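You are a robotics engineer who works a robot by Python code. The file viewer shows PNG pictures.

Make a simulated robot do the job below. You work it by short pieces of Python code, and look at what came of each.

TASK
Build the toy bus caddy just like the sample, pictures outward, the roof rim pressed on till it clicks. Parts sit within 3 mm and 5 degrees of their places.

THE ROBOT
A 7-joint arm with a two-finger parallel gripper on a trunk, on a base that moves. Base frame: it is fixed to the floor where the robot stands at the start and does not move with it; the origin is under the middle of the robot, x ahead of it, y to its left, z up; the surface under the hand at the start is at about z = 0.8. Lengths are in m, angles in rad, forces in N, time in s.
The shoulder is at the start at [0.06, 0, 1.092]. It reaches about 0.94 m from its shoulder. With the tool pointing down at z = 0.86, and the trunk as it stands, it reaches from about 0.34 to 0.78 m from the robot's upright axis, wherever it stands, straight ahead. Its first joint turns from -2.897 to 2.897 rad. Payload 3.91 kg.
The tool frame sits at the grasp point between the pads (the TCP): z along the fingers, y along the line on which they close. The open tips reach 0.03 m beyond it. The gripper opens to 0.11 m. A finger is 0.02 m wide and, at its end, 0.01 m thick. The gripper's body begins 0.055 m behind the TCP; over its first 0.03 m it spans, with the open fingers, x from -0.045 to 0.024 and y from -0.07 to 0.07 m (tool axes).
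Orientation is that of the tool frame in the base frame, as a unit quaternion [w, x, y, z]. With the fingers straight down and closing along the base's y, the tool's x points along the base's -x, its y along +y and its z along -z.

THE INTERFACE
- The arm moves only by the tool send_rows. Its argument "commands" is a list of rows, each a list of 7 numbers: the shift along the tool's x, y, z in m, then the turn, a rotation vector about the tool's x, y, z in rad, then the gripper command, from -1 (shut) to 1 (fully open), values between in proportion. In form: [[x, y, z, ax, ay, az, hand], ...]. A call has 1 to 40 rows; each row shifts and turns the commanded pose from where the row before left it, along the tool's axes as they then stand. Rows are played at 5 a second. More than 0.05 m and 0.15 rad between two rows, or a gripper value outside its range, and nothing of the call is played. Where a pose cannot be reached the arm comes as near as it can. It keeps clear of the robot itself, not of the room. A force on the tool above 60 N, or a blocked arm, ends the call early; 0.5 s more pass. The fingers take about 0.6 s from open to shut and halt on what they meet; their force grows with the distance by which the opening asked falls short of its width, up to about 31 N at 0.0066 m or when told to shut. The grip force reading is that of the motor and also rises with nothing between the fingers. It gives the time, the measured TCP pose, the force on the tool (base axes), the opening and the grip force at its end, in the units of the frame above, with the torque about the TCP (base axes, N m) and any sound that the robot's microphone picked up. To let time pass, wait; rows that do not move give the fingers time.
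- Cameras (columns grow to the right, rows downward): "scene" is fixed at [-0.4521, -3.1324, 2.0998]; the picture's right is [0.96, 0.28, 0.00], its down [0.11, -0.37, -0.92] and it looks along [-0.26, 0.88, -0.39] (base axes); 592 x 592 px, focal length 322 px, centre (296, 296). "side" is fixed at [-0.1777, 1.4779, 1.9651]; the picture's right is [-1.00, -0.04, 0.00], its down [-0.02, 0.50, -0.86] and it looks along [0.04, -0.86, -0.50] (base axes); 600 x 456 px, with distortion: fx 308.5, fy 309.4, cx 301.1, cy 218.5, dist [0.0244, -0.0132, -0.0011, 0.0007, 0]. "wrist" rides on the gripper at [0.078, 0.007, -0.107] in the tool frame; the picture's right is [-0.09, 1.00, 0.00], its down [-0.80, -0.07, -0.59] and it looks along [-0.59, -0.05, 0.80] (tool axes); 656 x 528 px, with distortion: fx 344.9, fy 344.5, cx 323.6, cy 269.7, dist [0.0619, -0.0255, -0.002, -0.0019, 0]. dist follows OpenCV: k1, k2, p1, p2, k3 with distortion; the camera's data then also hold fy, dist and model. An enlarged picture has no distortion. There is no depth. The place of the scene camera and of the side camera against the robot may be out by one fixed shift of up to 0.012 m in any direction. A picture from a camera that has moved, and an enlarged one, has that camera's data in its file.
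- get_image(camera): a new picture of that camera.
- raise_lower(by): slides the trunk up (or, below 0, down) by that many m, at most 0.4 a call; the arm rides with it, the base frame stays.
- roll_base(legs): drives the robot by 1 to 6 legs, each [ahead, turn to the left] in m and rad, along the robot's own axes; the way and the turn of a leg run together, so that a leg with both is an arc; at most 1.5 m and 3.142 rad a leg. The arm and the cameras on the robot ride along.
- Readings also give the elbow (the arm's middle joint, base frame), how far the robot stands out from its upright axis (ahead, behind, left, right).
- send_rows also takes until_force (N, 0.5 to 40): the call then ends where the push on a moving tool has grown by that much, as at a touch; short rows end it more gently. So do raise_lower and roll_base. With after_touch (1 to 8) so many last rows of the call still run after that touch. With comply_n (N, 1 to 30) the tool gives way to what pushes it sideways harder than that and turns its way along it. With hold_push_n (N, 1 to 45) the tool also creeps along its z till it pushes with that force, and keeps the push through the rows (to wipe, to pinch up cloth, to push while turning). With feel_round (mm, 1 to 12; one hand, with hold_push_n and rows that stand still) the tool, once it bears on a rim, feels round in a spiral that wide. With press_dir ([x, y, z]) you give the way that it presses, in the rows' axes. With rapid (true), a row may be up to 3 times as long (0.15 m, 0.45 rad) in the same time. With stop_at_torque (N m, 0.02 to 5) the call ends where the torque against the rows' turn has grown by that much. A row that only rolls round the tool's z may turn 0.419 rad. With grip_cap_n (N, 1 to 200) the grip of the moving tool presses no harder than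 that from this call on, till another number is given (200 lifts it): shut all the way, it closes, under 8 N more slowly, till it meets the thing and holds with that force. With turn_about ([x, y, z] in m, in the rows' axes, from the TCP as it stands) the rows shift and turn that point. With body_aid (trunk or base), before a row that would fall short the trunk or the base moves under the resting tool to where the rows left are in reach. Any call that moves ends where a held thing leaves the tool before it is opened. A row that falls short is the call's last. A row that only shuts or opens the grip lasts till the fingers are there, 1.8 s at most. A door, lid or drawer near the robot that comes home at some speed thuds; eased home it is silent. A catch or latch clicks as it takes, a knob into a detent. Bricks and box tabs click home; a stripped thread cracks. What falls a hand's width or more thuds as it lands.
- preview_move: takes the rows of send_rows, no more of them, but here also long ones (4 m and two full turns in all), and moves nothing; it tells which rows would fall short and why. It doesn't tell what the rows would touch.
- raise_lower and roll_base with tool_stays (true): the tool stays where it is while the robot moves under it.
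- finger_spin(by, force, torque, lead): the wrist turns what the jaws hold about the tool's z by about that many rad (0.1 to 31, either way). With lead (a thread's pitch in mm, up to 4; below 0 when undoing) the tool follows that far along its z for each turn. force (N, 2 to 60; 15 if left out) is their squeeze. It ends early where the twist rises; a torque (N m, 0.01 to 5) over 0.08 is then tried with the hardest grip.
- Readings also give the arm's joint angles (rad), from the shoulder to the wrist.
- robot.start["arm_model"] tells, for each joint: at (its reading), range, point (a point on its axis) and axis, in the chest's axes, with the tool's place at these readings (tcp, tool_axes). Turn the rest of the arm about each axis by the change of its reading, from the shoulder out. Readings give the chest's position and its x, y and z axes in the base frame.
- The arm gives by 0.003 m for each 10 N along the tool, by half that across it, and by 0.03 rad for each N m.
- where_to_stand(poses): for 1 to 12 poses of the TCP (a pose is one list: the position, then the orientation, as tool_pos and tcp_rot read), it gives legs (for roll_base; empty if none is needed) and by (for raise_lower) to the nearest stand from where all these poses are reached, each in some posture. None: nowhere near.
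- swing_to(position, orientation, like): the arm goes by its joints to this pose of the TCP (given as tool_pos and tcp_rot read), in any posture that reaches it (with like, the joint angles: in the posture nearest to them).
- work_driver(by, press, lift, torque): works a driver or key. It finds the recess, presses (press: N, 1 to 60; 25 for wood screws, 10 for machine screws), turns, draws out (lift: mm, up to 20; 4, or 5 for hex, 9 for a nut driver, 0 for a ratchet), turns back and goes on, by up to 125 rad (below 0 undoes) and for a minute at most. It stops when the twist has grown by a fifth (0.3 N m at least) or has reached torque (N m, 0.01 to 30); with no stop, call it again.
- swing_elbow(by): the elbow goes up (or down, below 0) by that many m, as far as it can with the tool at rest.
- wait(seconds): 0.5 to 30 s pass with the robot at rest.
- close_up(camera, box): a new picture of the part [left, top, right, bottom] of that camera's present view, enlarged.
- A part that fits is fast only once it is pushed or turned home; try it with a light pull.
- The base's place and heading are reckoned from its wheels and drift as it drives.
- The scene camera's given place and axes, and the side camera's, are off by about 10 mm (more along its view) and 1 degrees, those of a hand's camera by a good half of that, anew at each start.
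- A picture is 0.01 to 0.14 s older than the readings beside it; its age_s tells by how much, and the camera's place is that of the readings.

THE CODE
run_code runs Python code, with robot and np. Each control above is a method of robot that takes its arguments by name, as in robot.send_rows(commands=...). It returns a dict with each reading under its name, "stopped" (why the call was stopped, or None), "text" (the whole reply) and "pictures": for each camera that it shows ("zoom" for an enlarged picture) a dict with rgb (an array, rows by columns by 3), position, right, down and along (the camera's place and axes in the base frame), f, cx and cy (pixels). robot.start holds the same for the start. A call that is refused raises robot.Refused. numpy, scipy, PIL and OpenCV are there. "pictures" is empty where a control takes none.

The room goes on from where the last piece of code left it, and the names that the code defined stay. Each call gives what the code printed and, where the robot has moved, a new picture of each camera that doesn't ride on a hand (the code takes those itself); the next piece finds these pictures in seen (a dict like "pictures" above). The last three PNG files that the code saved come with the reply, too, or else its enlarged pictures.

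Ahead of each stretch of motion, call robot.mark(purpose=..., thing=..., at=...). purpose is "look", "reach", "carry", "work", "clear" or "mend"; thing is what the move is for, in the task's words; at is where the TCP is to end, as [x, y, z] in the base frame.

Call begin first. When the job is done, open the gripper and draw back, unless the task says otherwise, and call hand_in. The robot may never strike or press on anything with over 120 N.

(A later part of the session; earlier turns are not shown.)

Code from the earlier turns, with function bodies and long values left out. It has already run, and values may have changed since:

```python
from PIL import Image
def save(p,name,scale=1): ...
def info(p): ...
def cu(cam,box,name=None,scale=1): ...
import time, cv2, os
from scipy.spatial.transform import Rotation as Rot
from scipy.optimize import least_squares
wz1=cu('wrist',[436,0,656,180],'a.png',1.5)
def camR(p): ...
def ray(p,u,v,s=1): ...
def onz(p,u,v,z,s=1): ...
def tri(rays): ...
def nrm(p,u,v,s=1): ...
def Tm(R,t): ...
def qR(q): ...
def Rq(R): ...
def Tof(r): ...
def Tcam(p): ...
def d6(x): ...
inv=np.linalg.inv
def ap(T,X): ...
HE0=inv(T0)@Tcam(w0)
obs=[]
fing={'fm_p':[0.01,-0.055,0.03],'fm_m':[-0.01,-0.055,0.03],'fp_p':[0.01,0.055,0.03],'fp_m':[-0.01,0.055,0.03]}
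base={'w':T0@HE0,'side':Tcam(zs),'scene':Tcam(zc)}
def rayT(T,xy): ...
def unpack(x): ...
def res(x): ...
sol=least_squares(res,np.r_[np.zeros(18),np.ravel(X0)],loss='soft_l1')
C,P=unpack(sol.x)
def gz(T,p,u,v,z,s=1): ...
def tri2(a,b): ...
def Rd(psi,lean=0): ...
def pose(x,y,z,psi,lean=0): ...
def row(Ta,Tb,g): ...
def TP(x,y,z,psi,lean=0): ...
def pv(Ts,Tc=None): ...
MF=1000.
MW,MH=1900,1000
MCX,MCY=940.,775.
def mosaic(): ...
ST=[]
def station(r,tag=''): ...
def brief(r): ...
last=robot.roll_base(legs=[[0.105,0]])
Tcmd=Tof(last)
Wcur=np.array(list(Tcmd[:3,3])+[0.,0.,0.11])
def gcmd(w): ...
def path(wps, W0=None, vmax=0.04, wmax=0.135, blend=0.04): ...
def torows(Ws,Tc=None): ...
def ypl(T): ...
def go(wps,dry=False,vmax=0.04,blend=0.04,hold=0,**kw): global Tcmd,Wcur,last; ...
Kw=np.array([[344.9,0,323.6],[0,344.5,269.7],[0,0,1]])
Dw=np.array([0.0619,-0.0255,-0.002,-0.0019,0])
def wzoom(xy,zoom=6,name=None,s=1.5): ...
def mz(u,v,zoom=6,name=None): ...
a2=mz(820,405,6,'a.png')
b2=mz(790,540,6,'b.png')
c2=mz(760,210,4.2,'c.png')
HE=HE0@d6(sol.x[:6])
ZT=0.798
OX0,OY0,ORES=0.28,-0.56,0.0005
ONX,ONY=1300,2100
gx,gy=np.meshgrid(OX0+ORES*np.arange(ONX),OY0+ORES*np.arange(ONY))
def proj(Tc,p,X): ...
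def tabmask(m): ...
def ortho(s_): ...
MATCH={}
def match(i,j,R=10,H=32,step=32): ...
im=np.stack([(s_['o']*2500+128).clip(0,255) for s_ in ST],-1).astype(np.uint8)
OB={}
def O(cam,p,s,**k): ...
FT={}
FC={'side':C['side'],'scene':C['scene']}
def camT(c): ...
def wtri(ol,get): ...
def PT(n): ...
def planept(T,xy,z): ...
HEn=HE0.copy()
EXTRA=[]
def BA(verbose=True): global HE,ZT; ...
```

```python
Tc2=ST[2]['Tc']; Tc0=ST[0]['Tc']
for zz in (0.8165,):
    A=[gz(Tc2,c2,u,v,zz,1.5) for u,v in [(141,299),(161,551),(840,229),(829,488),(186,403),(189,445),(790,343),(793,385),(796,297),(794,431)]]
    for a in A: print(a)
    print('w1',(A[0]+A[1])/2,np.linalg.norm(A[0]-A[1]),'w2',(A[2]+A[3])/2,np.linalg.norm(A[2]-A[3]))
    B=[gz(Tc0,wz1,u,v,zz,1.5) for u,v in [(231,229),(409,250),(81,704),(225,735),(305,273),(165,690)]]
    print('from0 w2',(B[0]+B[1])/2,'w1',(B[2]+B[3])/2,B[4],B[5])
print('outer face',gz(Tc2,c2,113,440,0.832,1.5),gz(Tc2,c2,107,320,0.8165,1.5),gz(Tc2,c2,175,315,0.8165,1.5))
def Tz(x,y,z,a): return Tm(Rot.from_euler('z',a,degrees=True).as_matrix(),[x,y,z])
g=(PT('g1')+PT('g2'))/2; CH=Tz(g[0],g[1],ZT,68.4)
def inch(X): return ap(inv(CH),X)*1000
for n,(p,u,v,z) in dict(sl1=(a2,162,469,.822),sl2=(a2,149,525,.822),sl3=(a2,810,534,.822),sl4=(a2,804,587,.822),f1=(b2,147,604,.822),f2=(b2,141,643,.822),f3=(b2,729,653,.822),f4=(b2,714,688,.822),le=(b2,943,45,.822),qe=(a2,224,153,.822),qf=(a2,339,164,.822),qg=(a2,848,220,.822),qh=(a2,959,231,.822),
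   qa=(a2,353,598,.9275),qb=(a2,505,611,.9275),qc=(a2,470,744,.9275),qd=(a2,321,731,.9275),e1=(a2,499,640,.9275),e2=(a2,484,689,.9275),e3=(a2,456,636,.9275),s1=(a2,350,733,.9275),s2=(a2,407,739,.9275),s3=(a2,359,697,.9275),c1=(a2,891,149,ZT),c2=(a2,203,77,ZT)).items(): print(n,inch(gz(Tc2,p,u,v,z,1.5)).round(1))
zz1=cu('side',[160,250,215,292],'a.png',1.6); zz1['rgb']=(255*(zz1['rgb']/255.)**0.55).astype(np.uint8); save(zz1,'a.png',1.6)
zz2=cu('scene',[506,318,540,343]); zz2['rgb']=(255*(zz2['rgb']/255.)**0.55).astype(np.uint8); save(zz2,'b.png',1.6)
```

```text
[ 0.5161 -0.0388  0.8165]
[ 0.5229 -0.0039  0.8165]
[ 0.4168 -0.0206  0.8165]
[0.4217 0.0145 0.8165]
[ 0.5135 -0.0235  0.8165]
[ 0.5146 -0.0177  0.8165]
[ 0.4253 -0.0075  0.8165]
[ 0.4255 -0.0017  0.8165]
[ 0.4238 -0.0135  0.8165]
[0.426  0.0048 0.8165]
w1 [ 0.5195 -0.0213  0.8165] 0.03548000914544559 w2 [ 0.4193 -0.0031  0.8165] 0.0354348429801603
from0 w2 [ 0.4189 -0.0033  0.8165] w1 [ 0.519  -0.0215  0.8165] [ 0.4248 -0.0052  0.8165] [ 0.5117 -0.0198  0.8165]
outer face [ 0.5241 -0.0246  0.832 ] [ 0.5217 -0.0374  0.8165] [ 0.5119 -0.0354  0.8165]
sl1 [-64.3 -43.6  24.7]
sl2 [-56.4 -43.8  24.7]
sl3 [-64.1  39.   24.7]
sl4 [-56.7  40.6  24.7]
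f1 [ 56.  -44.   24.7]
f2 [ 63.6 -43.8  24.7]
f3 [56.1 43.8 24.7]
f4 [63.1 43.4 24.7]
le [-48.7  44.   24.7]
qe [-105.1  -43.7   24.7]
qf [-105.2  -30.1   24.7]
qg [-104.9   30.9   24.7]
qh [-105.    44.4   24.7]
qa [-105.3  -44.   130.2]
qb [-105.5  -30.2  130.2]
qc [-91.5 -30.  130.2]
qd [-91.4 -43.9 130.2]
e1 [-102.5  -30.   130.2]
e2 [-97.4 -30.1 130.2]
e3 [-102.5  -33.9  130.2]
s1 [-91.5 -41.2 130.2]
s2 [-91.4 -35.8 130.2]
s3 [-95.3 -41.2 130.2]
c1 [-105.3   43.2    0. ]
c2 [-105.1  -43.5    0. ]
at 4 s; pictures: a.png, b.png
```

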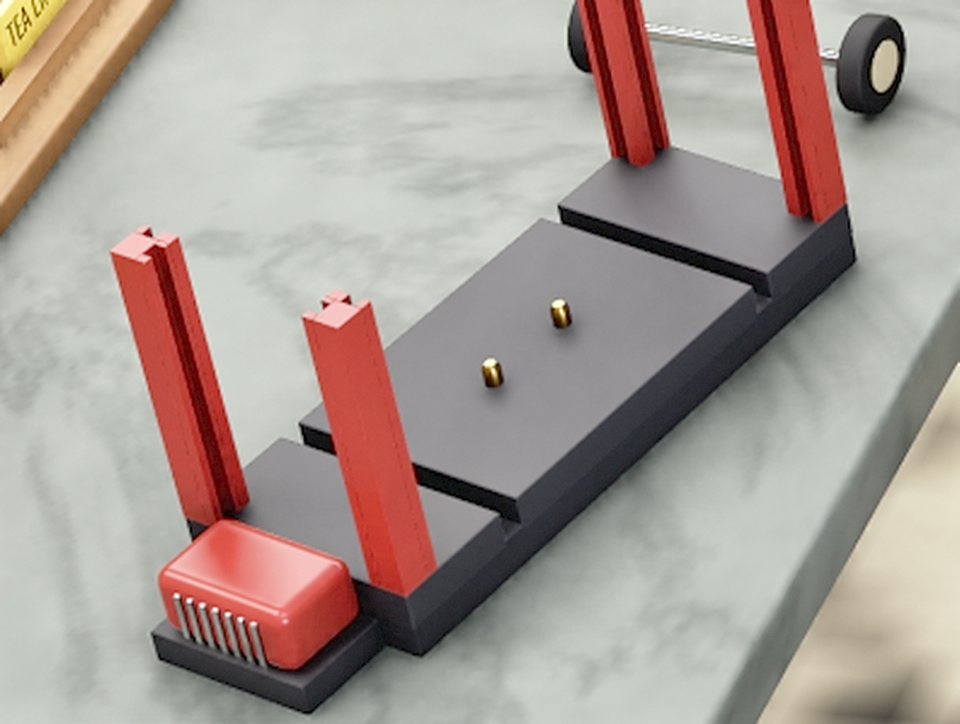

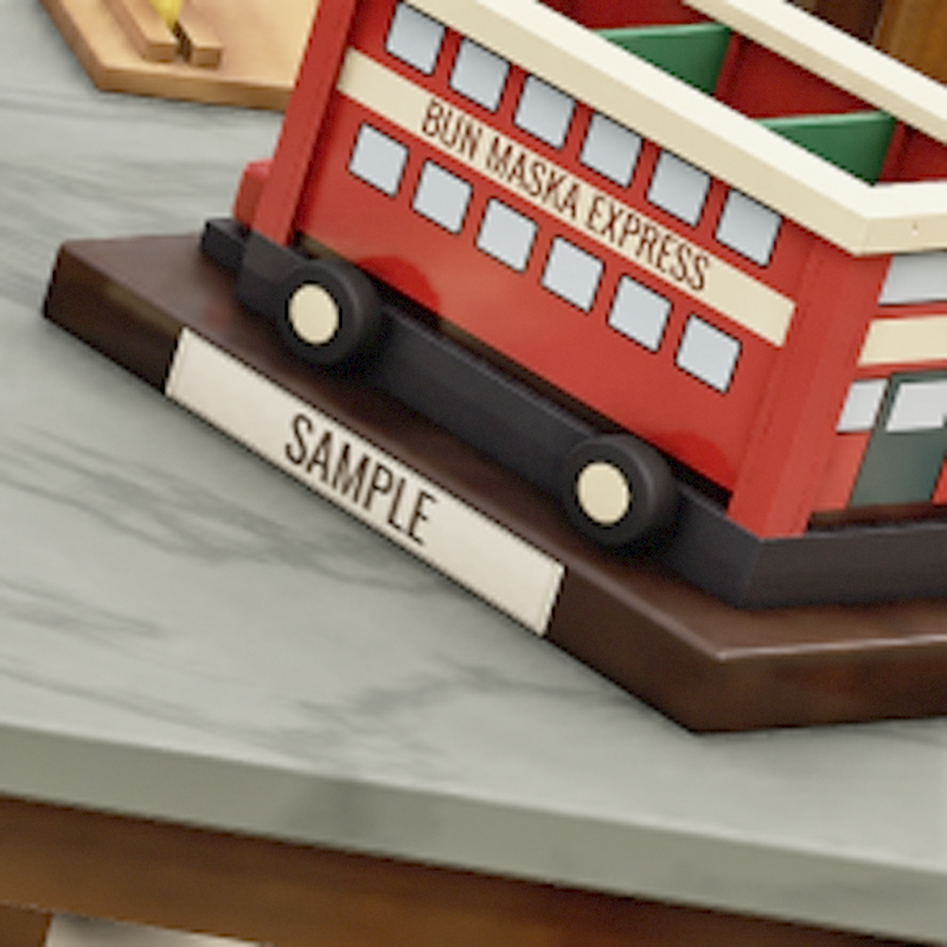

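```python
go([[0.5198,-0.0208,0.885,79.6,0,0.036]])
def stn(tag,ba=True,pairs=None,show='a.png'):
    m=station(last,tag); i=len(ST)-1; ST[i]['Tc']=ST[i]['T']@HE; ortho(ST[i]); out=[]
    ov=sorted([(int((ST[j]['ok']&ST[i]['ok']).sum()),j) for j in range(i)],reverse=True)
    for _,j in ov[:4]:
        o=match(j,i)
        if len(o): out.append((j,len(o),np.median(o[:,4:6],0).round(2).tolist()))
    print('station',i,out)
    if ba: BA()
    if show: save(m,show,0.7)
    return i
stn('pre axle1')
```

```text
{'stopped': None, 't': 6.2, 'tool_pos': [0.5187, -0.0207, 0.8878], 'tcp_rot': [0.001, -0.639, 0.769, 0.0], 'contact_force': [-0.5, 0.7, 0.5], 'torque': [0.01, 0.0, -0.03], 'grip_width': 0.036, 'gripper_force': 0.0} []
rows 7 err mm [-1.1  0.1  2.8] ypl [79.4497 -0.0881  0.0732] [0.143, 0.476, 0.093, 2.346, -0.129, 0.321, -1.325] [-0.537, 0.073]
station 3 [(2, 9, [1.91, 3.18]), (0, 2, [1.36, 0.8]), (1, 2, [1.36, 0.98])]
rms [0.39, 0.54, 0.86, 0.59] HE [ 0.0751  0.0094 -0.1109] [-0.007   0.0014 -0.0014] ZT 0.799 sd [0.3085 0.2735 0.5269 0.9273 1.7418 2.0954 1.047 ]
[[ 0.0548  0.3248 -0.2037 -0.1202 -0.7687 -0.5284]
 [ 0.4621  0.7986  0.1763 -0.2831  0.4306 -0.5063]
 [ 0.0082 -0.3845 -0.1936  0.7722  0.2805  0.5458]
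 [ 0.4506 -0.0884  0.2169 -0.1734  0.0352 -0.0237]]
at 6 s; pictures: scene, side, a.png
```

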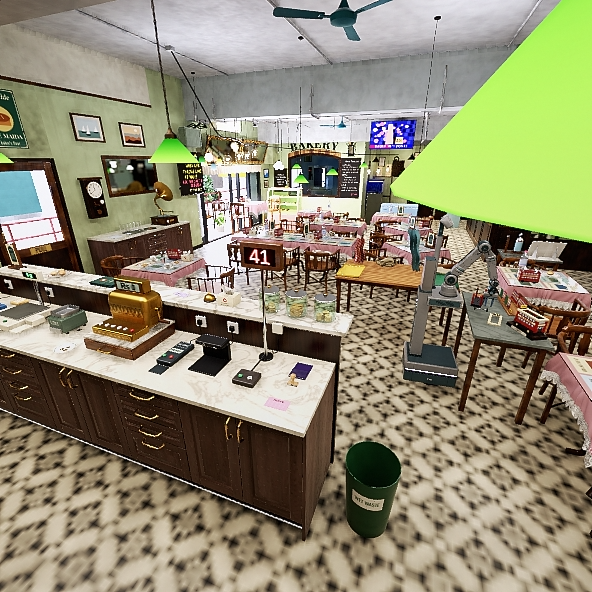

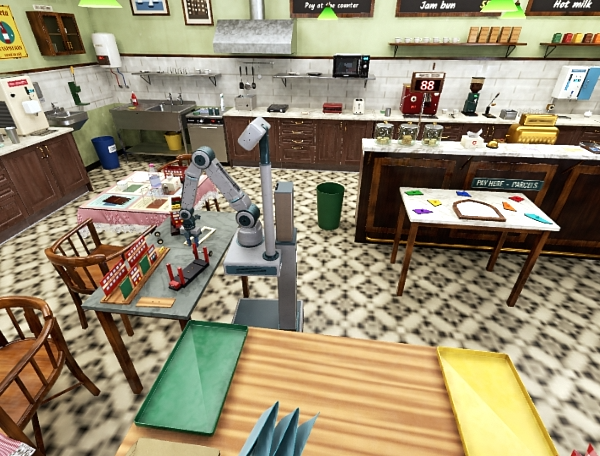

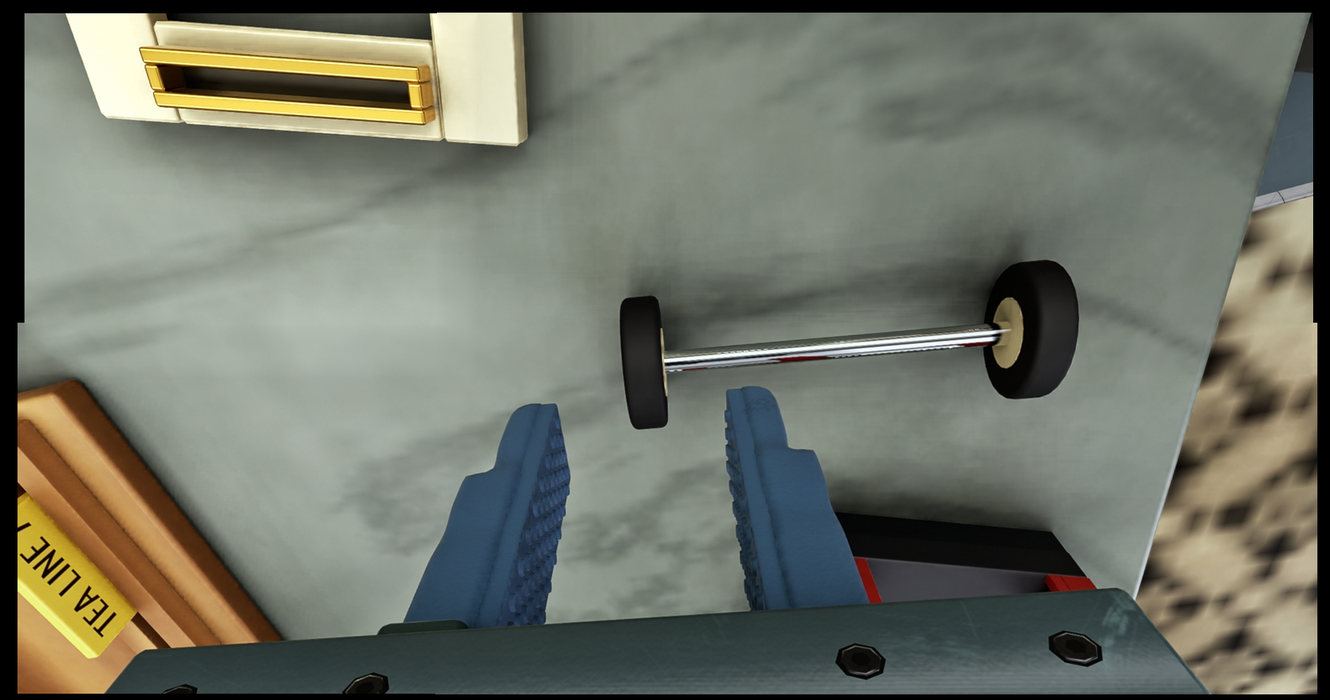

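```python
print(inv(Tof(last))@Tcam(ST[3]['m']))
r=robot.wait(seconds=0.5); print(r['text'])
m=mosaic()
def shift(m1,m2,box):
    a=m1['rgb'][box[1]:box[3],box[0]:box[2]].astype(np.float32).mean(2); b=m2['rgb'][box[1]:box[3],box[0]:box[2]].astype(np.float32).mean(2)
    return cv2.phaseCorrelate(a,b,cv2.createHanningWindow(a.shape[::-1],cv2.CV_32F))
print(shift(ST[3]['m'],m,[100,30,500,230]),shift(ST[3]['m'],m,[1350,330,1600,600]))
```

```text
[[-0.0891 -0.802  -0.5907  0.0771]
 [ 0.996  -0.0723 -0.052   0.007 ]
 [-0.001  -0.593   0.8052 -0.1067]
 [ 0.      0.      0.      1.    ]]
t: 6.7
tool_pos: [0.5188, -0.0208, 0.8882]
tcp_rot: [0.001, -0.639, 0.769, 0.0]
contact_force: [-0.3, 0.0, -0.3]
mean force: [0.13, 0.01, -0.07]
torque: [-0.02, -0.02, -0.02]
grip_width: 0.036
gripper_force: 0.0
joint angles: [0.143, 0.475, 0.093, 2.346, -0.129, 0.321, -1.325]
elbow: [0.3714, -0.0264, 1.4123]
trunk travel left (down, up): [-0.537, 0.073]
robot x, y, heading: [0.1054, -0.0024, -0.001]
stands out: [0.473, 0.25, 0.258, 0.258]
chest position: [0.105, -0.0003, 1.0905]
chest axes: [[1.0, -0.0004, 0.0], [0.0004, 1.0, -0.0001], [0.0, 0.0001, 1.0]]
((2.979938343555119, 1.347218423419747), 0.8249791282653809) ((-0.6127066207191376, -0.05408216657102116), 0.9472722383852358)
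at 7 s; pictures: scene, side, 078_zoom.png, 079_zoom.png, 080_zoom.png
```

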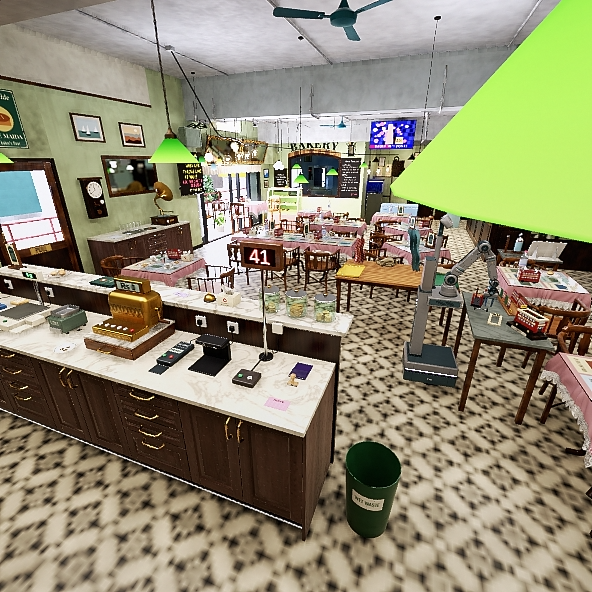

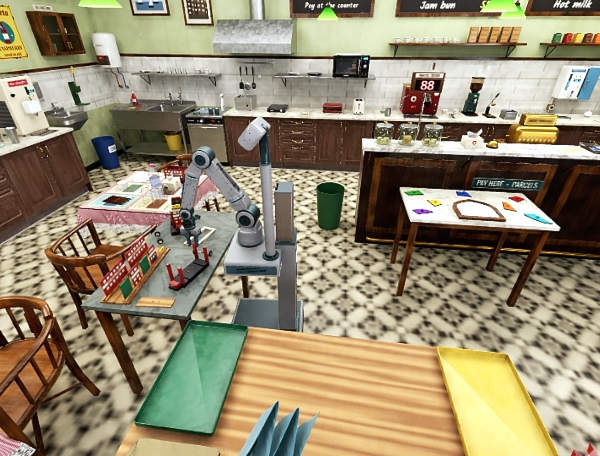

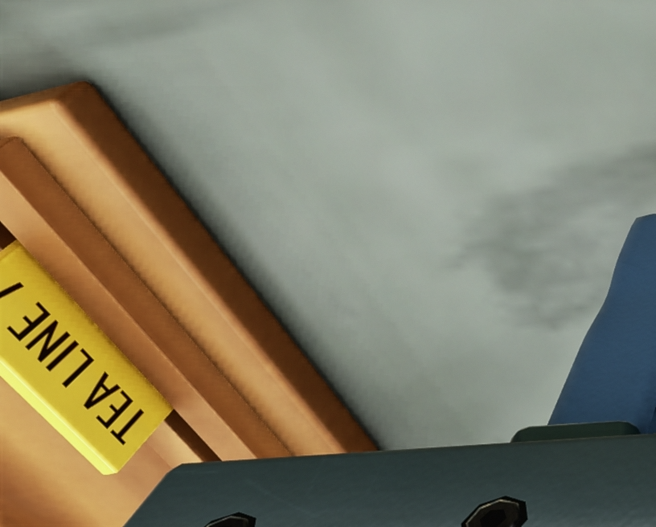

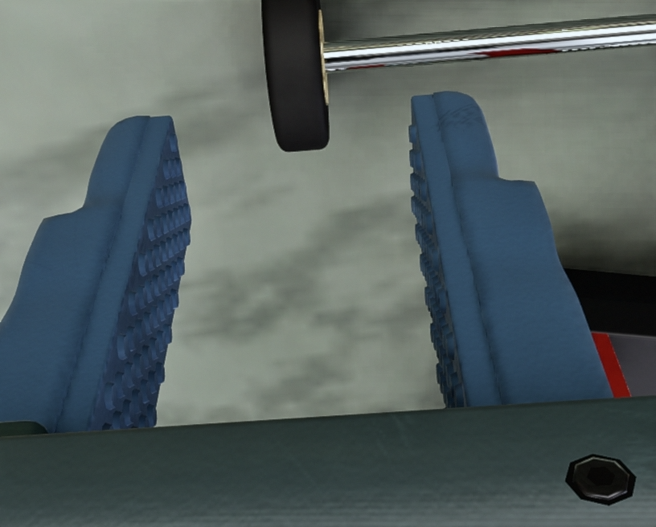

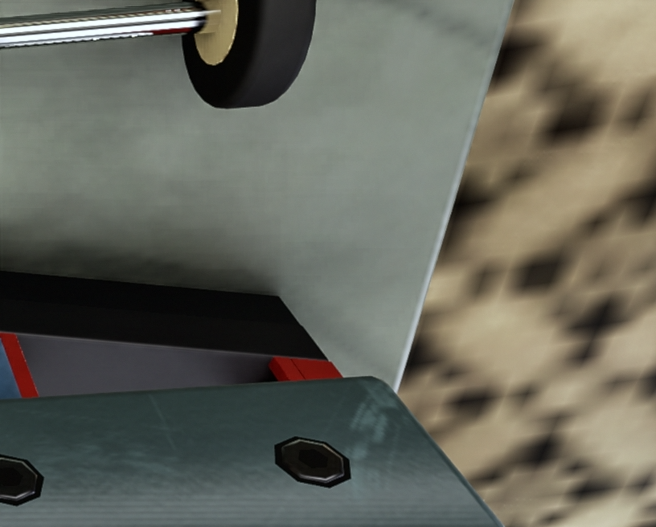

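```python
last=r
def restation(i,m,r):
    ST[i].update(m=m,T=Tof(r),r={k:v for k,v in r.items() if k!='pictures'}); ST[i].pop('mask',None)
restation(3,m,r)
for k in fing: fing[k][1]=np.sign(fing[k][1])*0.0556
for s_ in ST: ortho(s_)
for i in range(4):
    for j in range(i): o=match(j,i); print(j,i,len(o),np.median(o[:,4:],0) if len(o) else '')
O(3,m,0.7,c1=(1051,532),r3=(106,119),r4=(519,146),qg=(1053,575))
BA()
Tc3=ST[3]['Tc']
A=[gz(Tc3,m,u,v,ZT+0.018,0.7) for u,v in [(640,297),(650,428),(1040,261),(1027,398)]]
print('w1',(A[0]+A[1])/2,np.linalg.norm(A[0]-A[1]),'w2',(A[2]+A[3])/2,np.linalg.norm(A[2]-A[3]))
for k in ['qa','qb','qc','qd','qe','qf','qg','c1','c2','g1','g2']: print(k,PT(k))
save(m,'a.png',0.3)
```

```text
0 1 73 [-0.0008  0.0033  0.9893]
0 2 57 [ 0.0029 -0.0075  0.9833]
1 2 87 [0.0021 0.0029 0.985 ]
0 3 2 [0.0751 0.0467 0.9769]
1 3 2 [-0.2584 -0.1261  0.9778]
2 3 11 [-0.3391 -0.0046  0.9355]
rms [0.42, 0.63, 0.53, 0.54] HE [ 0.0758  0.0097 -0.1122] [-0.0074  0.0004 -0.0009] ZT 0.8003 sd [0.2826 0.2606 0.4484 0.9599 1.6097 1.8764 1.0023]
[[-0.2659 -0.1856 -0.1887 -0.6594 -0.577  -0.782 ]
 [ 0.2064  0.2223  0.1804 -0.7924  0.3787 -0.7254]
 [-0.1656 -0.3208 -0.206   0.7811  0.7565  0.3289]
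 [ 0.4739  0.0483  0.2066  0.7479 -0.4714  0.3694]]
w1 [ 0.5194 -0.0213  0.8183] 0.03762035492774013 w2 [ 0.4179 -0.0026  0.8183] 0.03792945957200848
qa [0.4816 0.0502 0.9308]
qb [0.4688 0.0555 0.9298]
qc [0.4739 0.0681 0.9304]
qd [0.4867 0.0632 0.9304]
qe [0.4816 0.0505 0.8258]
qf [0.469  0.0551 0.8267]
qg [0.4131 0.0764 0.8286]
c1 [0.4012 0.0828 0.8006]
c2 [0.4814 0.0503 0.802 ]
g1 [0.4739 0.1491 0.8334]
g2 [0.4856 0.1791 0.8331]
at 7 s; pictures: a.png
```

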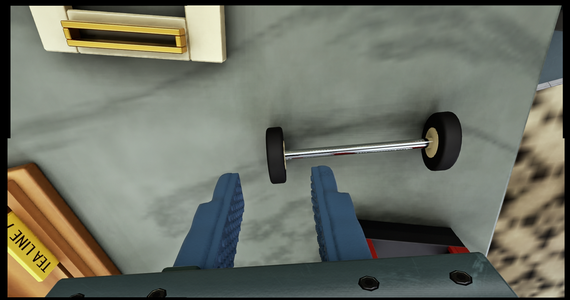

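```python
OFF=np.zeros(3)  # my frame minus summed commands
def sync(p=None):
    global Tcmd,Wcur,OFF
    p=np.array(last['tool_pos'] if p is None else p); OFF=OFF+p-Wcur[:3]; Wcur[:3]=p; Tcmd=Tcmd.copy(); Tcmd[:3,3]=p; print('OFF mm',OFF*1000)
def go(wps,dry=False,vmax=0.04,blend=0.04,hold=0,pre=(),post=(),**kw):
    global Tcmd,Wcur,last
    W0=Wcur.copy(); P=[]
    for w in pre: W0=W0.copy(); W0[5]=w; P.append(W0)
    Ws=list(path(wps,W0=W0,vmax=vmax,blend=blend)) if len(wps) else []
    Ws=P+Ws; We=Ws[-1] if Ws else W0
    Ws=np.array(Ws+[We]*hold+[np.r_[We[:5],w] for w in post]); rows,Te=torows(Ws)
    pr=robot.preview_move(commands=rows)['text']
    if dry or 'every row' not in pr: print('NOT MOVED',len(rows),pr); return None
    last=robot.send_rows(commands=rows,**kw)
    if last['stopped']:
        Tm_=Tof(last); a=ypl(Tm_); psi=a[0]+360*round((Ws[-1][3]-a[0])/360); Wcur=np.r_[Tm_[:3,3],psi,a[1],Ws[-1][5]]; Tcmd=TP(*Wcur[:5]); print(last['text'][:400])
    else: Tcmd=Te; Wcur=Ws[-1].copy()
    brief(last); print('rows',len(rows),'err mm',(np.array(last['tool_pos'])-Te[:3,3])*1000,'ypl',ypl(Tof(last)),last['joint angles'],last['trunk travel left (down, up)'])
    return last
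sync()
robot.mark(purpose='reach',thing='first axle',at=[0.5194,-0.0213,0.857])
go([[0.5194,-0.0213,0.857,79.7,0,0.030]],vmax=0.025,hold=1,post=[0.015,0,0,0])
m=mosaic(); save(m,'a.png',0.7); m_ax1=m
```

```text
OFF mm [-1.   0.   3.2]
{'stopped': None, 't': 9.0, 'tool_pos': [0.5193, -0.0216, 0.855], 'tcp_rot': [0.001, -0.642, 0.767, 0.0], 'contact_force': [-0.2, -0.3, 0.1], 'torque': [0.03, 0.0, 0.02], 'grip_width': 0.0088, 'gripper_force': 31.5} ['mean force: [-0.07, 0.15, 0.33]']
rows 8 err mm [-0.1 -0.3 -2. ] ypl [79.8605 -0.0879  0.0735] [0.122, 0.571, 0.068, 2.337, -0.154, 0.237, -1.311] [-0.537, 0.073]
at 9 s; pictures: scene, side, a.png
```

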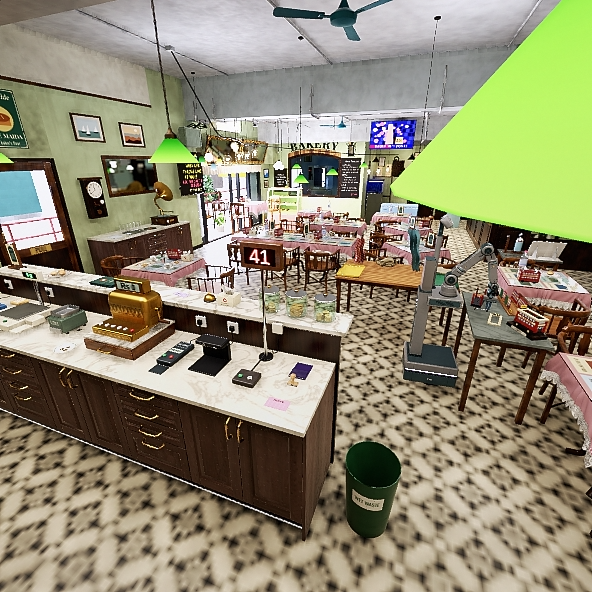

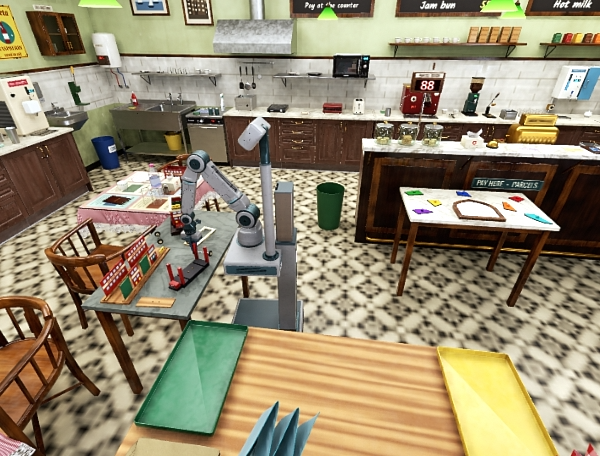

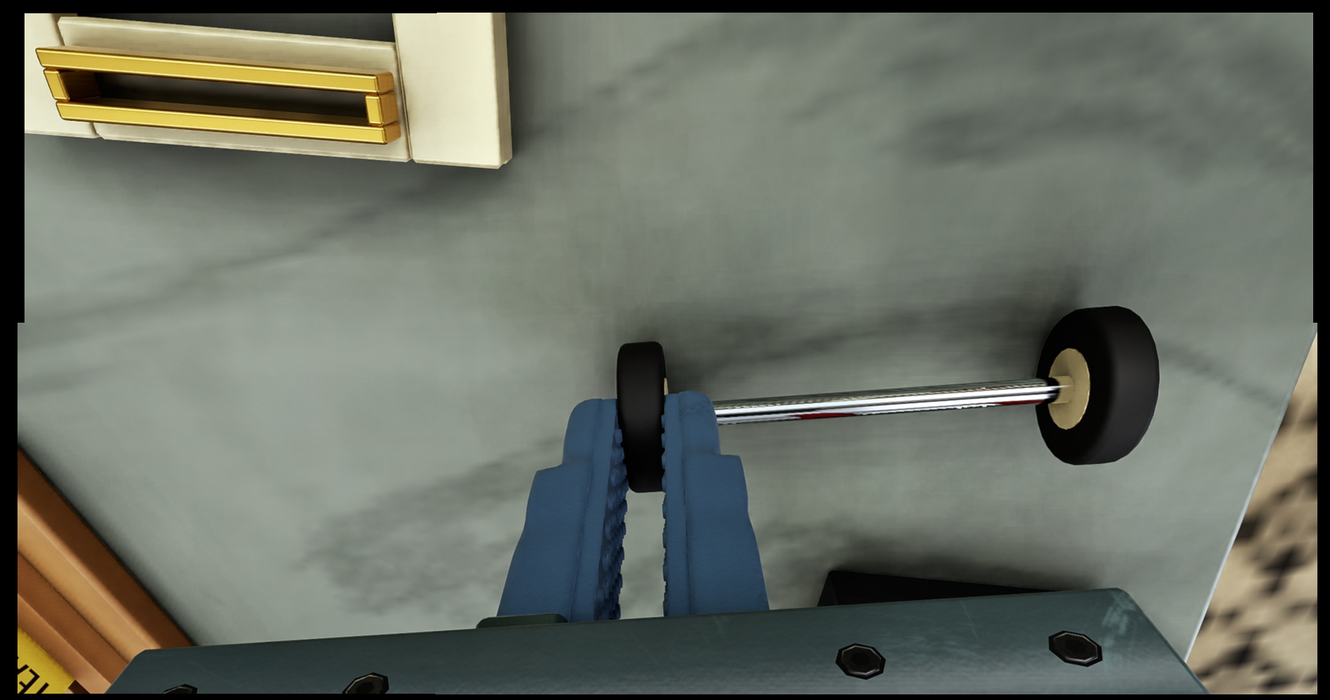

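```python
ST.append(dict(r={k:v for k,v in last.items() if k!='pictures'},T=Tof(last),m=m_ax1,tag='grip axle1',cmd=Tcmd.copy())); ST[4]['Tc']=ST[4]['T']@HE; ortho(ST[4])
for j in range(4): print(len(match(j,4)))
O(4,m_ax1,0.7,r4=(500,168),c2=(833,571))
CH=Tz(0.4798,0.1641,ZT,68.45)
def ch(u,v): return list(ap(CH,[u/1000,v/1000,0])[:2])
sync(np.array(Wcur[:3])+[0,0,-0.002])
robot.mark(purpose='carry',thing='first axle',at=ch(-60,-51)+[0.857])
go([[0.5194,-0.0213,1.015,78,0,0],ch(-60,-51)+[1.015,68.3,0,0]],hold=1)
stn('over rear slot')
```

```text
3
4
11
6
OFF mm [-1.   0.   1.2]
{'stopped': None, 't': 11.3, 'tool_pos': [0.5044, 0.09, 1.0143], 'tcp_rot': [0.0, -0.562, 0.827, 0.002], 'contact_force': [-0.1, -1.0, -1.1], 'torque': [0.03, -0.05, 0.04], 'grip_width': 0.0088, 'gripper_force': 31.1} []
rows 10 err mm [-0.7962  0.4388 -0.7   ] ypl [68.3975 -0.1288 -0.1896] [-0.019, 0.159, 0.255, 2.285, -0.058, 0.705, -0.878] [-0.537, 0.073]
station 5 [(2, 78, [-0.04, 0.21]), (1, 73, [-0.03, 0.19]), (0, 33, [-0.05, 0.25]), (3, 6, [0.28, 0.3])]
rms [0.43, 0.66, 0.56, 0.54] HE [ 0.0757  0.0097 -0.1123] [-0.0068 -0.0002 -0.001 ] ZT 0.8 sd [0.249  0.2508 0.4513 0.8459 1.3515 1.5901 0.7643]
[[ 0.0339 -0.1282 -0.3406 -0.5114 -1.0745 -0.4546]
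 [ 0.3061  0.1936  0.0443 -0.6875  0.0949 -0.568 ]
 [-0.2673 -0.25   -0.226   0.1677  0.8328  0.5318]
 [ 0.475   0.142   0.3758  0.2117 -0.2475  0.1801]
 [-0.2513 -0.3296 -0.154   0.2214 -0.1969 -0.0898]
 [ 0.3418  0.011   0.3814  0.6098  0.5422 -0.0113]]
at 11 s; pictures: scene, side, a.png
```

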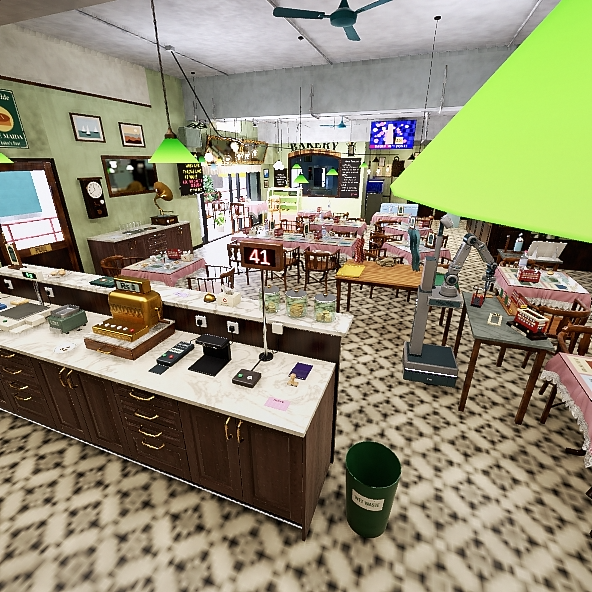

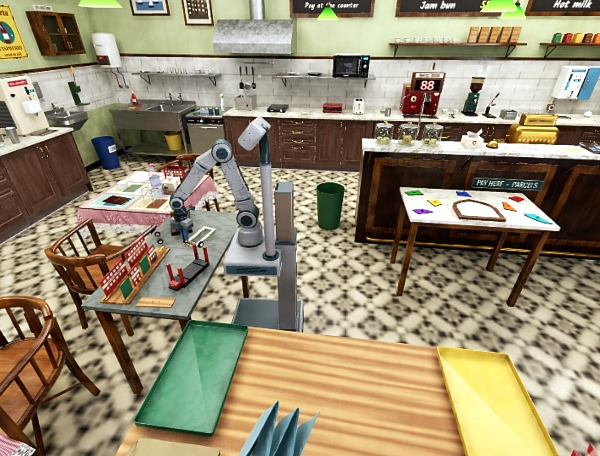

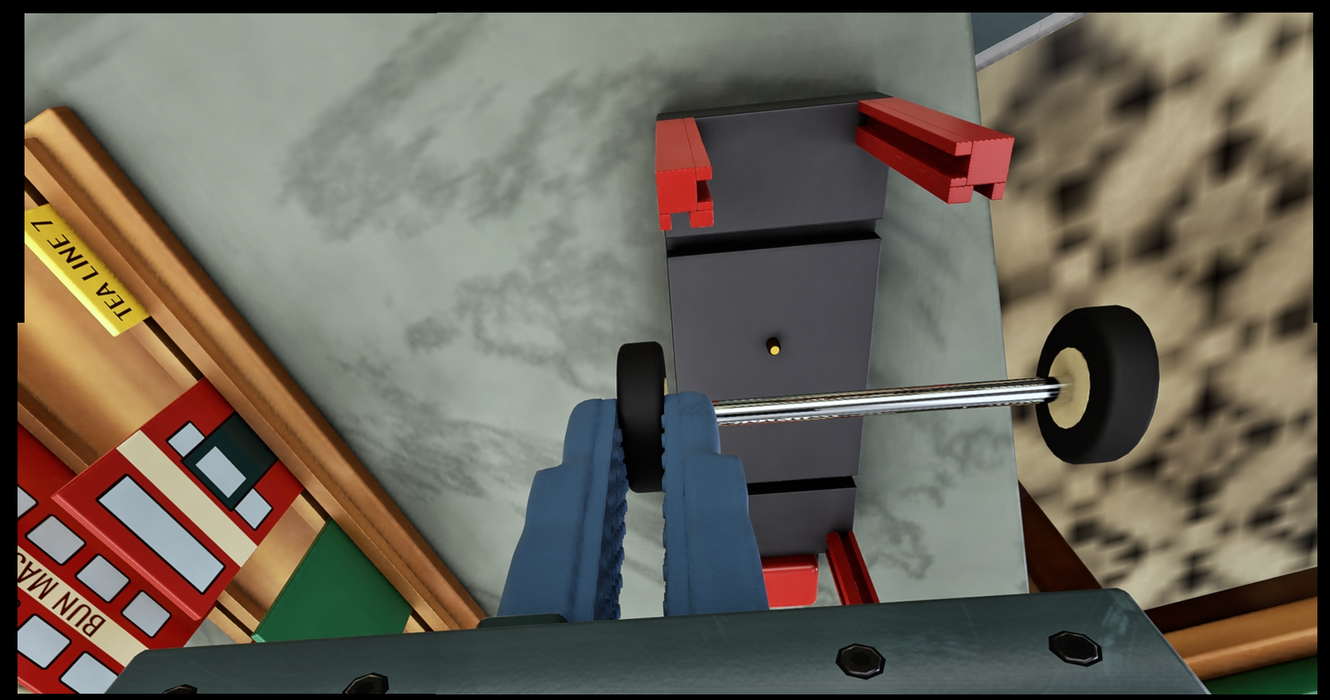

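```python
a5=mz(730,180,6,'a.png'); b5=mz(925,165,6,'b.png'); c5=mz(810,420,5.5,'c.png')
```

```text
at 11 s; pictures: a.png, b.png, c.png
```

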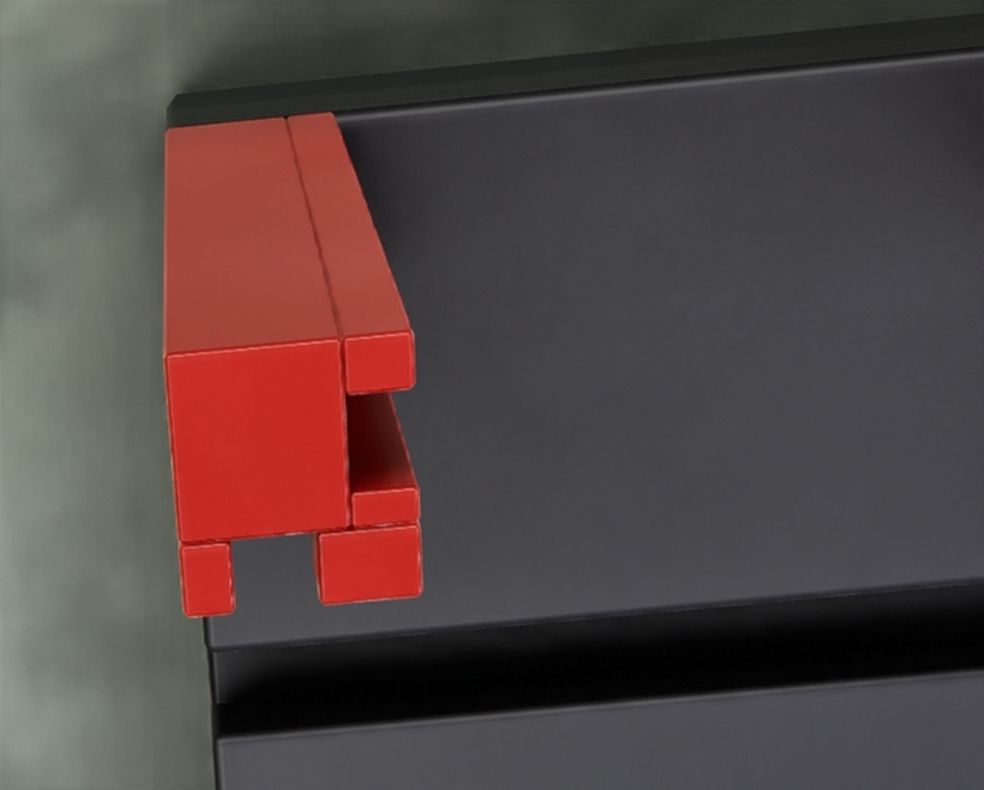

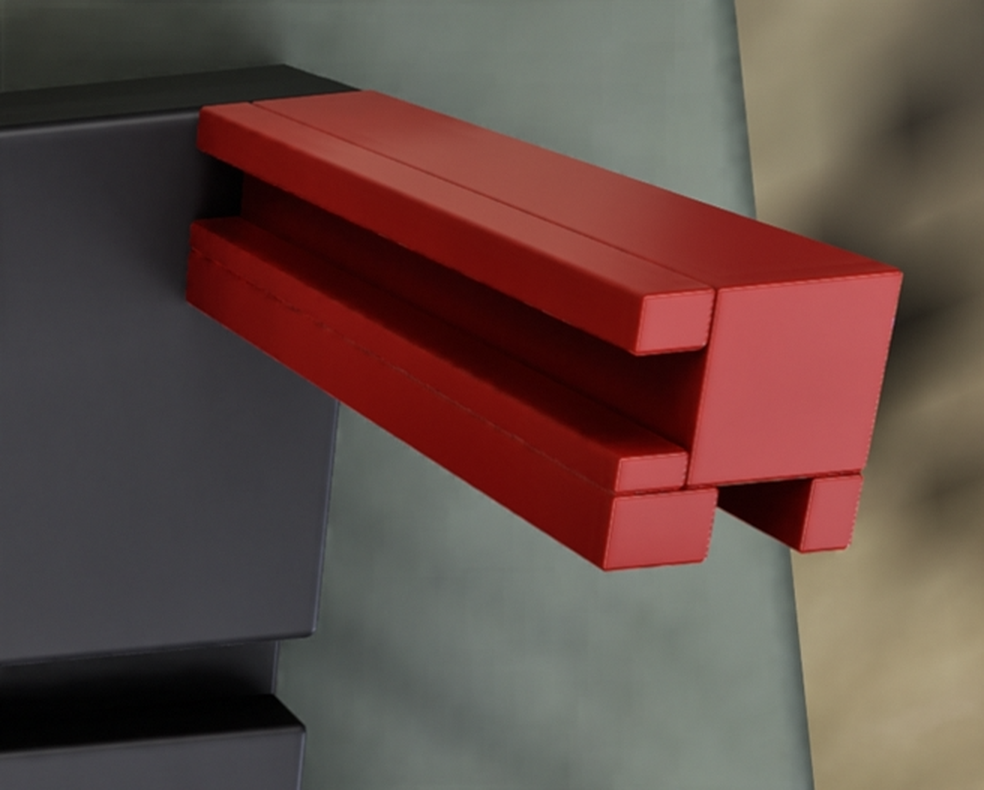

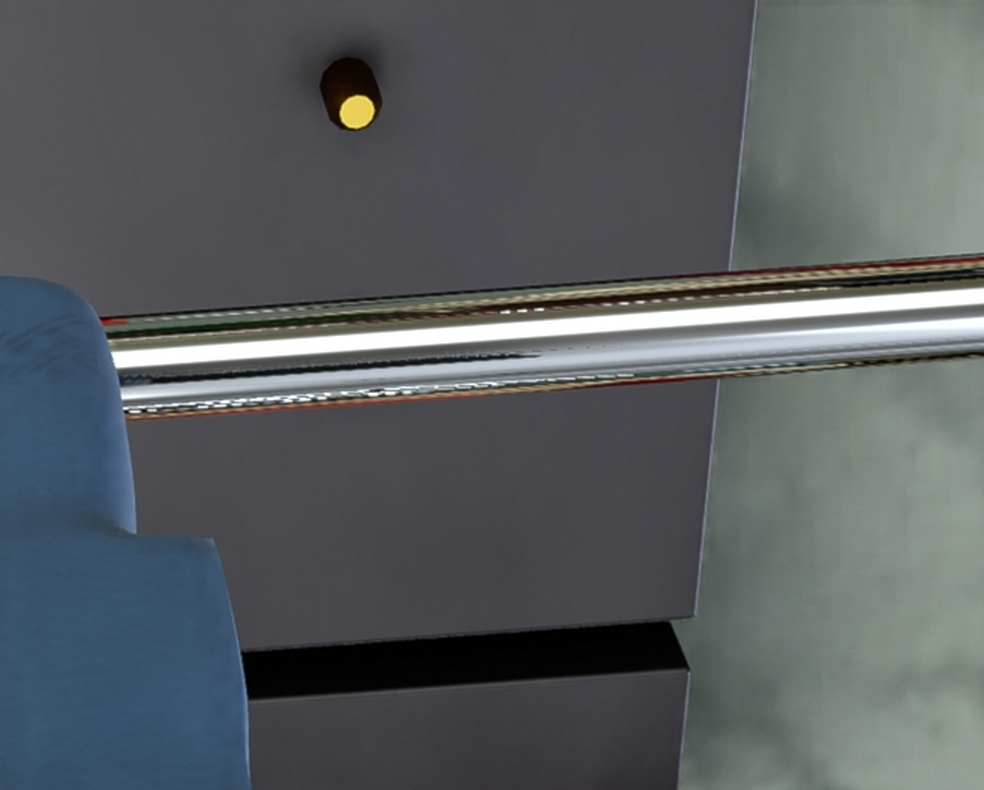

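```python
for k in ['p2']: OB[k]=[o for o in OB[k] if isinstance(o[0],str)]
O(5,a5,1.5,qa=(164,354),qb=(413,330),qc=(423,598),qd=(184,618),qe=(165,129),qf=(333,112),sl1=(207,651),sl2=(216,739),e1=(416,390),e2=(419,486),s1=(235,615),s2=(321,606),k1=(351,528))
O(5,b5,1.5,la=(904,271),lb=(640,294),lc=(604,571),ld=(850,549),qg=(200,106),qh=(370,90),sl3=(315,637),sl4=(305,725),le1=(633,356),le2=(618,457),ls1=(800,553),ls2=(708,562),k2=(687,486),qi=(186,299),sb3=(273,694))
O(5,c5,1.5,g1=(357,112),f3=(697,618),f4=(690,668))
O(2,a2,1.5,sl1=(162,469),sl2=(149,525),e1=(500,640),e2=(484,688),s1=(351,733),s2=(406,740),k1=(440,701),qh=(959,231),qa=(352,597),qb=(506,610),qc=(471,745),qd=(320,731))
O(2,b2,1.5,f1=(147,604),f2=(141,643),f3=(729,653),f4=(715,688))
PAR=dict(cx=0.4798,cy=0.1641,ca=np.radians(68.45),L=.105,W=.044,ps=.014,H=.025,HP=.131,su=.06,sw=.0038,gu=.016,gh=.033,gc=.0055,gw=.0026,gd=.010,sb=.016)
def chpts(p):
    L,W,ps,H,HP,su,sw,gc,gw,gd=[p[k] for k in 'L W ps H HP su sw gc gw gd'.split()]
    D=dict(qe=(-L,-W,H),qf=(-L,-W+ps,H),qg=(-L,W-ps,H),qh=(-L,W,H),qi=(-L+ps,W-ps,H),sb3=(-su+sw,W,p['sb']),
      sl1=(-su-sw,-W,H),sl2=(-su+sw,-W,H),sl3=(-su-sw,W,H),sl4=(-su+sw,W,H),f1=(su-sw,-W,H),f2=(su+sw,-W,H),f3=(su-sw,W,H),f4=(su+sw,W,H),g1=(-p['gu'],0,p['gh']),g2=(p['gu'],0,p['gh']),
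      p1=(-L+ps/2,W-ps/2,HP),p2=(-L+ps/2,-W+ps/2,HP),p3=(L-ps/2,W-ps/2,HP))
    for pre,su_,sv in (('RR',-1,-1),('RL',-1,1),('FR',1,-1),('FL',1,1)):
        for k,(a,b) in dict(a=(0,0),b=(0,ps),c=(ps,ps),d=(ps,0),e1=(gc-gw,ps),e2=(gc+gw,ps),s1=(ps,gc-gw),s2=(ps,gc+gw),k=(gd,gd)).items():
            D[pre+k]=(su_*(L-a),sv*(W-b),HP); D[pre+k+'0']=(su_*(L-a),sv*(W-b),H)
    for k,v in dict(qa='RRa',qb='RRb',qc='RRc',qd='RRd',e1='RRe1',e2='RRe2',s1='RRs1',s2='RRs2',k1='RRk',la='RLa',lb='RLb',lc='RLc',ld='RLd',le1='RLe1',le2='RLe2',ls1='RLs1',ls2='RLs2',k2='RLk').items(): D[k]=D[v]
    return D
def BA(verbose=True):
    global HE,ZT,CH
    n=len(ST); pk=list(PAR); mp=chpts(PAR); nm=[k for k in OB if len(OB[k])>1 or k in mp]; NP=len(pk); o0=19+NP
    def un(x):
        he=HEn@d6(x[:6]); Cs={i:ST[i]['T']@d6(x[o0+6*i:o0+6+6*i])@he for i in range(n)}
        Cs['side']=base['side']@d6(x[7:13]); Cs['scene']=base['scene']@d6(x[13:19]); return he,0.798+x[6],Cs,dict(zip(pk,x[19:o0]))
    def rs(x,parts=False):
        he,zt,Cs,p=un(x); a=[((planept(Cs[i],M[:,:2],zt)-planept(Cs[j],M[:,2:4],zt))/0.00015).ravel() for (i,j),M in MATCH.items()]
        b=[]; mp=chpts(p); Tch=Tz(p['cx'],p['cy'],zt,np.degrees(p['ca']))
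        for k in nm:
            X=ap(Tch,mp[k]) if k in mp else wtri(OB[k],Cs.get)
            for c,xy in OB[k]:
                q=(X-Cs[c][:3,3])@Cs[c][:3,:3]; b.append((q[:2]/q[2]-xy)/{'side':0.0006,'scene':0.0004}.get(c,0.0005 if k in mp else 0.0015))
        f=[]
        for k,xy in FT.items():
            X=np.array(fing[k])*[0.98,1,1]; q=ap(inv(he),X); f.append((q[:2]/q[2]-xy)/0.002)
        pr=[x[:3]/0.006,x[3:6]/0.009,x[7:10]/0.012,x[10:13]/0.015,x[13:16]/0.012,x[16:19]/0.015]
        for i in range(n): pr.append(x[o0+6*i:o0+6+6*i]/(np.array([.002,.002,.0005,.001,.001,.003]) if i==0 else np.array([.0005]*3+[.001]*3)))
        L=[np.concatenate(t) for t in (a,b,f,pr)]
        return L if parts else np.concatenate(L)
    x0=np.r_[BX['g'],[PAR[k] for k in pk],BX['s'],np.zeros(6*n-len(BX['s']))]
    s=least_squares(rs,x0,loss='soft_l1',x_scale=0.001,max_nfev=12,ftol=1e-5); HE,ZT,Cs,p=un(s.x); PAR.update(p); BX['g']=s.x[:19]; BX['s']=s.x[o0:]
    for i in range(n): ST[i]['Tc']=Cs[i]
    FC['side']=Cs['side'];FC['scene']=Cs['scene']; CH=Tz(p['cx'],p['cy'],ZT,np.degrees(p['ca']))
    if verbose:
        sd=np.sqrt(np.diag(inv(s.jac.T@s.jac)))
        print('rms',[round(float(np.sqrt(np.mean(t**2))),2) for t in rs(s.x,True)],'HE',HE[:3,3],s.x[3:6],'ZT',round(ZT,4),'sd',(sd[:7]*1000).round(2)); print((s.x[o0:].reshape(-1,6)[-3:]*1000).round(2)); print('CH',CH[:3,3],np.degrees(p['ca']))
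BX=dict(g=np.r_[np.zeros(6),0.002,sol.x[6:18]],s=np.zeros(0)); D=inv(HEn)@HE; BX['g'][:6]=np.r_[D[:3,3],Rot.from_matrix(D[:3,:3]).as_rotvec()]
t0=time.time(); BA(); BA(); print(time.time()-t0,{k:round(v*1000,2) for k,v in PAR.items()})
Tt=ST[5]['Tc']@inv(HE); print('tool in chassis',inch(Tt[:3,3]),ypl(Tt))
zr=(ST[4]['Tc']@inv(HE))[2,3]-ZT-0.018; print('rod depth',zr)
rod=[gz(HE,c5,u,v,zr,1.5) for u,v in [(130,315),(135,420),(975,254),(980,356)]]; print(rod)
print(inch(ap(Tt,(rod[0]+rod[1])/2)),inch(ap(Tt,(rod[2]+rod[3])/2)))
for i in (4,5): print([gz(HE,ST[i]['m'],u,v,zr,0.7) for u,v in [(1070,389)]])
print(shift(ST[4]['m'],ST[5]['m'],[1490,480,1600,630]))
```

```text
rms [0.46, 1.57, 0.75, 0.48] HE [ 0.0759  0.0096 -0.1123] [-0.0067  0.0002 -0.001 ] ZT 0.7998 sd [0.25 0.24 0.52 0.64 1.36 1.69 0.86]
[[ 0.33  0.17  0.5  -0.01  0.05 -0.02]
 [-0.37 -0.25 -0.05  0.05 -0.03 -0.04]
 [ 0.33  0.04  0.28  0.1   0.03 -0.1 ]]
CH [0.4795 0.1641 0.7998] 68.4327244371767
rms [0.44, 1.18, 0.53, 0.52] HE [ 0.0756  0.0097 -0.1122] [-0.0067 -0.0001 -0.0008] ZT 0.7998 sd [0.25 0.24 0.45 0.67 1.37 1.69 0.83]
[[ 0.36  0.16  0.44  0.63  0.34  0.09]
 [-0.31 -0.35 -0.12  0.14 -0.09 -0.2 ]
 [ 0.41  0.05  0.43  0.82 -0.37  0.07]]
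CH [0.4796 0.1635 0.7998] 68.26248204739098
3.204751968383789 {'cx': np.float64(479.62), 'cy': np.float64(163.55), 'ca': np.float64(1191.41), 'L': np.float64(104.4), 'W': np.float64(43.77), 'ps': np.float64(13.81), 'H': np.float64(26.18), 'HP': np.float64(130.68), 'su': np.float64(59.64), 'sw': np.float64(3.78), 'gu': np.float64(15.79), 'gh': np.float64(34.26), 'gc': np.float64(5.36), 'gw': np.float64(2.52), 'gd': np.float64(9.76), 'sb': np.float64(13.8)}
tool in chassis [-59.5499 -50.2056 214.0587] [68.3936 -0.1503 -0.1426]
rod depth 0.03730794495954372
[array([0.0037, 0.0174, 0.0373]), array([-0.0029,  0.0175,  0.0373]), array([0.0034, 0.0648, 0.0373]), array([-0.003 ,  0.066 ,  0.0373])]
[-59.902  -32.6606 176.7933] [-59.7661  15.2778 176.9132]
[array([-0.0004,  0.0976,  0.0373])]
[array([-0.0004,  0.0976,  0.0373])]
((-0.35101459975145133, -1.2239532832036417), 0.9180042351616754)
at 11 s; pictures: none, as the robot has not moved
```

```python
class _S: pass
def gn(f,x0,it=12,**kw):
    x=np.array(x0,float); r=f(x)
    for k in range(it):
        if k in(0,2,6): J=np.stack([(f(x+np.eye(len(x))[i]*1e-6)-r)/1e-6 for i in range(len(x))],1)
        w=(1+(r/1.5)**2)**-0.5; dx=-np.linalg.lstsq(J*w[:,None],r*w,rcond=None)[0]; x=x+dx; r=f(x)
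        if abs(dx).max()<2e-6: break
    s=_S(); s.x=x; s.jac=J*w[:,None]; s.fun=r; return s
lsq=least_squares; least_squares=gn
BA(); BA(); print({k:round(float(v)*1000,2) for k,v in PAR.items()})
mp=chpts(PAR)
for k in OB:
    if k in mp:
        for c,xy in OB[k]:
            q=ap(inv(camT(c))@CH,mp[k]); e=(q[:2]/q[2]-xy)*q[2]*1000
            if np.abs(e).max()>0.3: print(k,c,e.round(2))
Tt=ST[5]['Tc']@inv(HE); print('tool in chassis',inch(Tt[:3,3]),ypl(Tt))
rod=[gz(HE,c5,u,v,zr,1.5) for u,v in [(130,315),(135,420),(975,254),(980,356)]]
print(inch(ap(Tt,(rod[0]+rod[1])/2)),inch(ap(Tt,(rod[2]+rod[3])/2)))
```

```text
rms [0.44, 1.29, 0.53, 0.51] HE [ 0.0756  0.0097 -0.1122] [-0.0065 -0.0002 -0.0008] ZT 0.7998 sd [0.23 0.21 0.42 0.61 1.23 1.51 0.75]
[[ 0.44  0.14  0.41  0.28  0.08 -0.01]
 [-0.26 -0.34 -0.12  0.1  -0.07 -0.18]
 [ 0.38  0.06  0.52  0.97 -0.16  0.15]]
CH [0.4796 0.1637 0.7998] 68.27276616791099
rms [0.44, 1.3, 0.53, 0.51] HE [ 0.0756  0.0097 -0.1122] [-0.0065 -0.0002 -0.0008] ZT 0.7998 sd [0.23 0.21 0.42 0.61 1.23 1.51 0.75]
[[ 0.44  0.14  0.41  0.27  0.08 -0.01]
 [-0.26 -0.34 -0.12  0.1  -0.07 -0.18]
 [ 0.38  0.06  0.53  0.98 -0.15  0.15]]
CH [0.4796 0.1637 0.7998] 68.27332877141217
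{'cx': 479.64, 'cy': 163.66, 'ca': 1191.59, 'L': 104.51, 'W': 43.78, 'ps': 13.82, 'H': 25.76, 'HP': 130.58, 'su': 59.7, 'sw': 3.78, 'gu': 15.83, 'gh': 33.97, 'gc': 5.37, 'gw': 2.52, 'gd': 9.77, 'sb': 13.45}
p1 scene [0.18 0.45]
p1 side [0.01 0.54]
p2 side [ 0.01 -0.36]
p3 scene [0.36 1.32]
p3 side [ 0.12 -0.56]
g1 scene [ 1.05 -0.97]
g1 side [0.17 0.5 ]
g2 scene [ 1.2  -0.69]
qa 0 [-0.4   0.02]
qb 0 [0.36 0.29]
qe 0 [-0.39  0.3 ]
qf 0 [-0.52 -0.16]
qg 2 [-0.53 -0.28]
qg 0 [-0.81 -0.16]
qg 3 [-1.73 -0.44]
sl1 2 [-0.37  0.25]
k1 2 [-0.33  0.14]
sl4 5 [0.31 0.1 ]
f4 2 [0.36 0.6 ]
tool in chassis [-59.6412 -50.2051 213.9539] [68.389  -0.1374 -0.1334]
[-60.0033 -32.6621 176.6858] [-59.8539  15.2769 176.798 ]
at 11 s; pictures: none, as the robot has not moved
```

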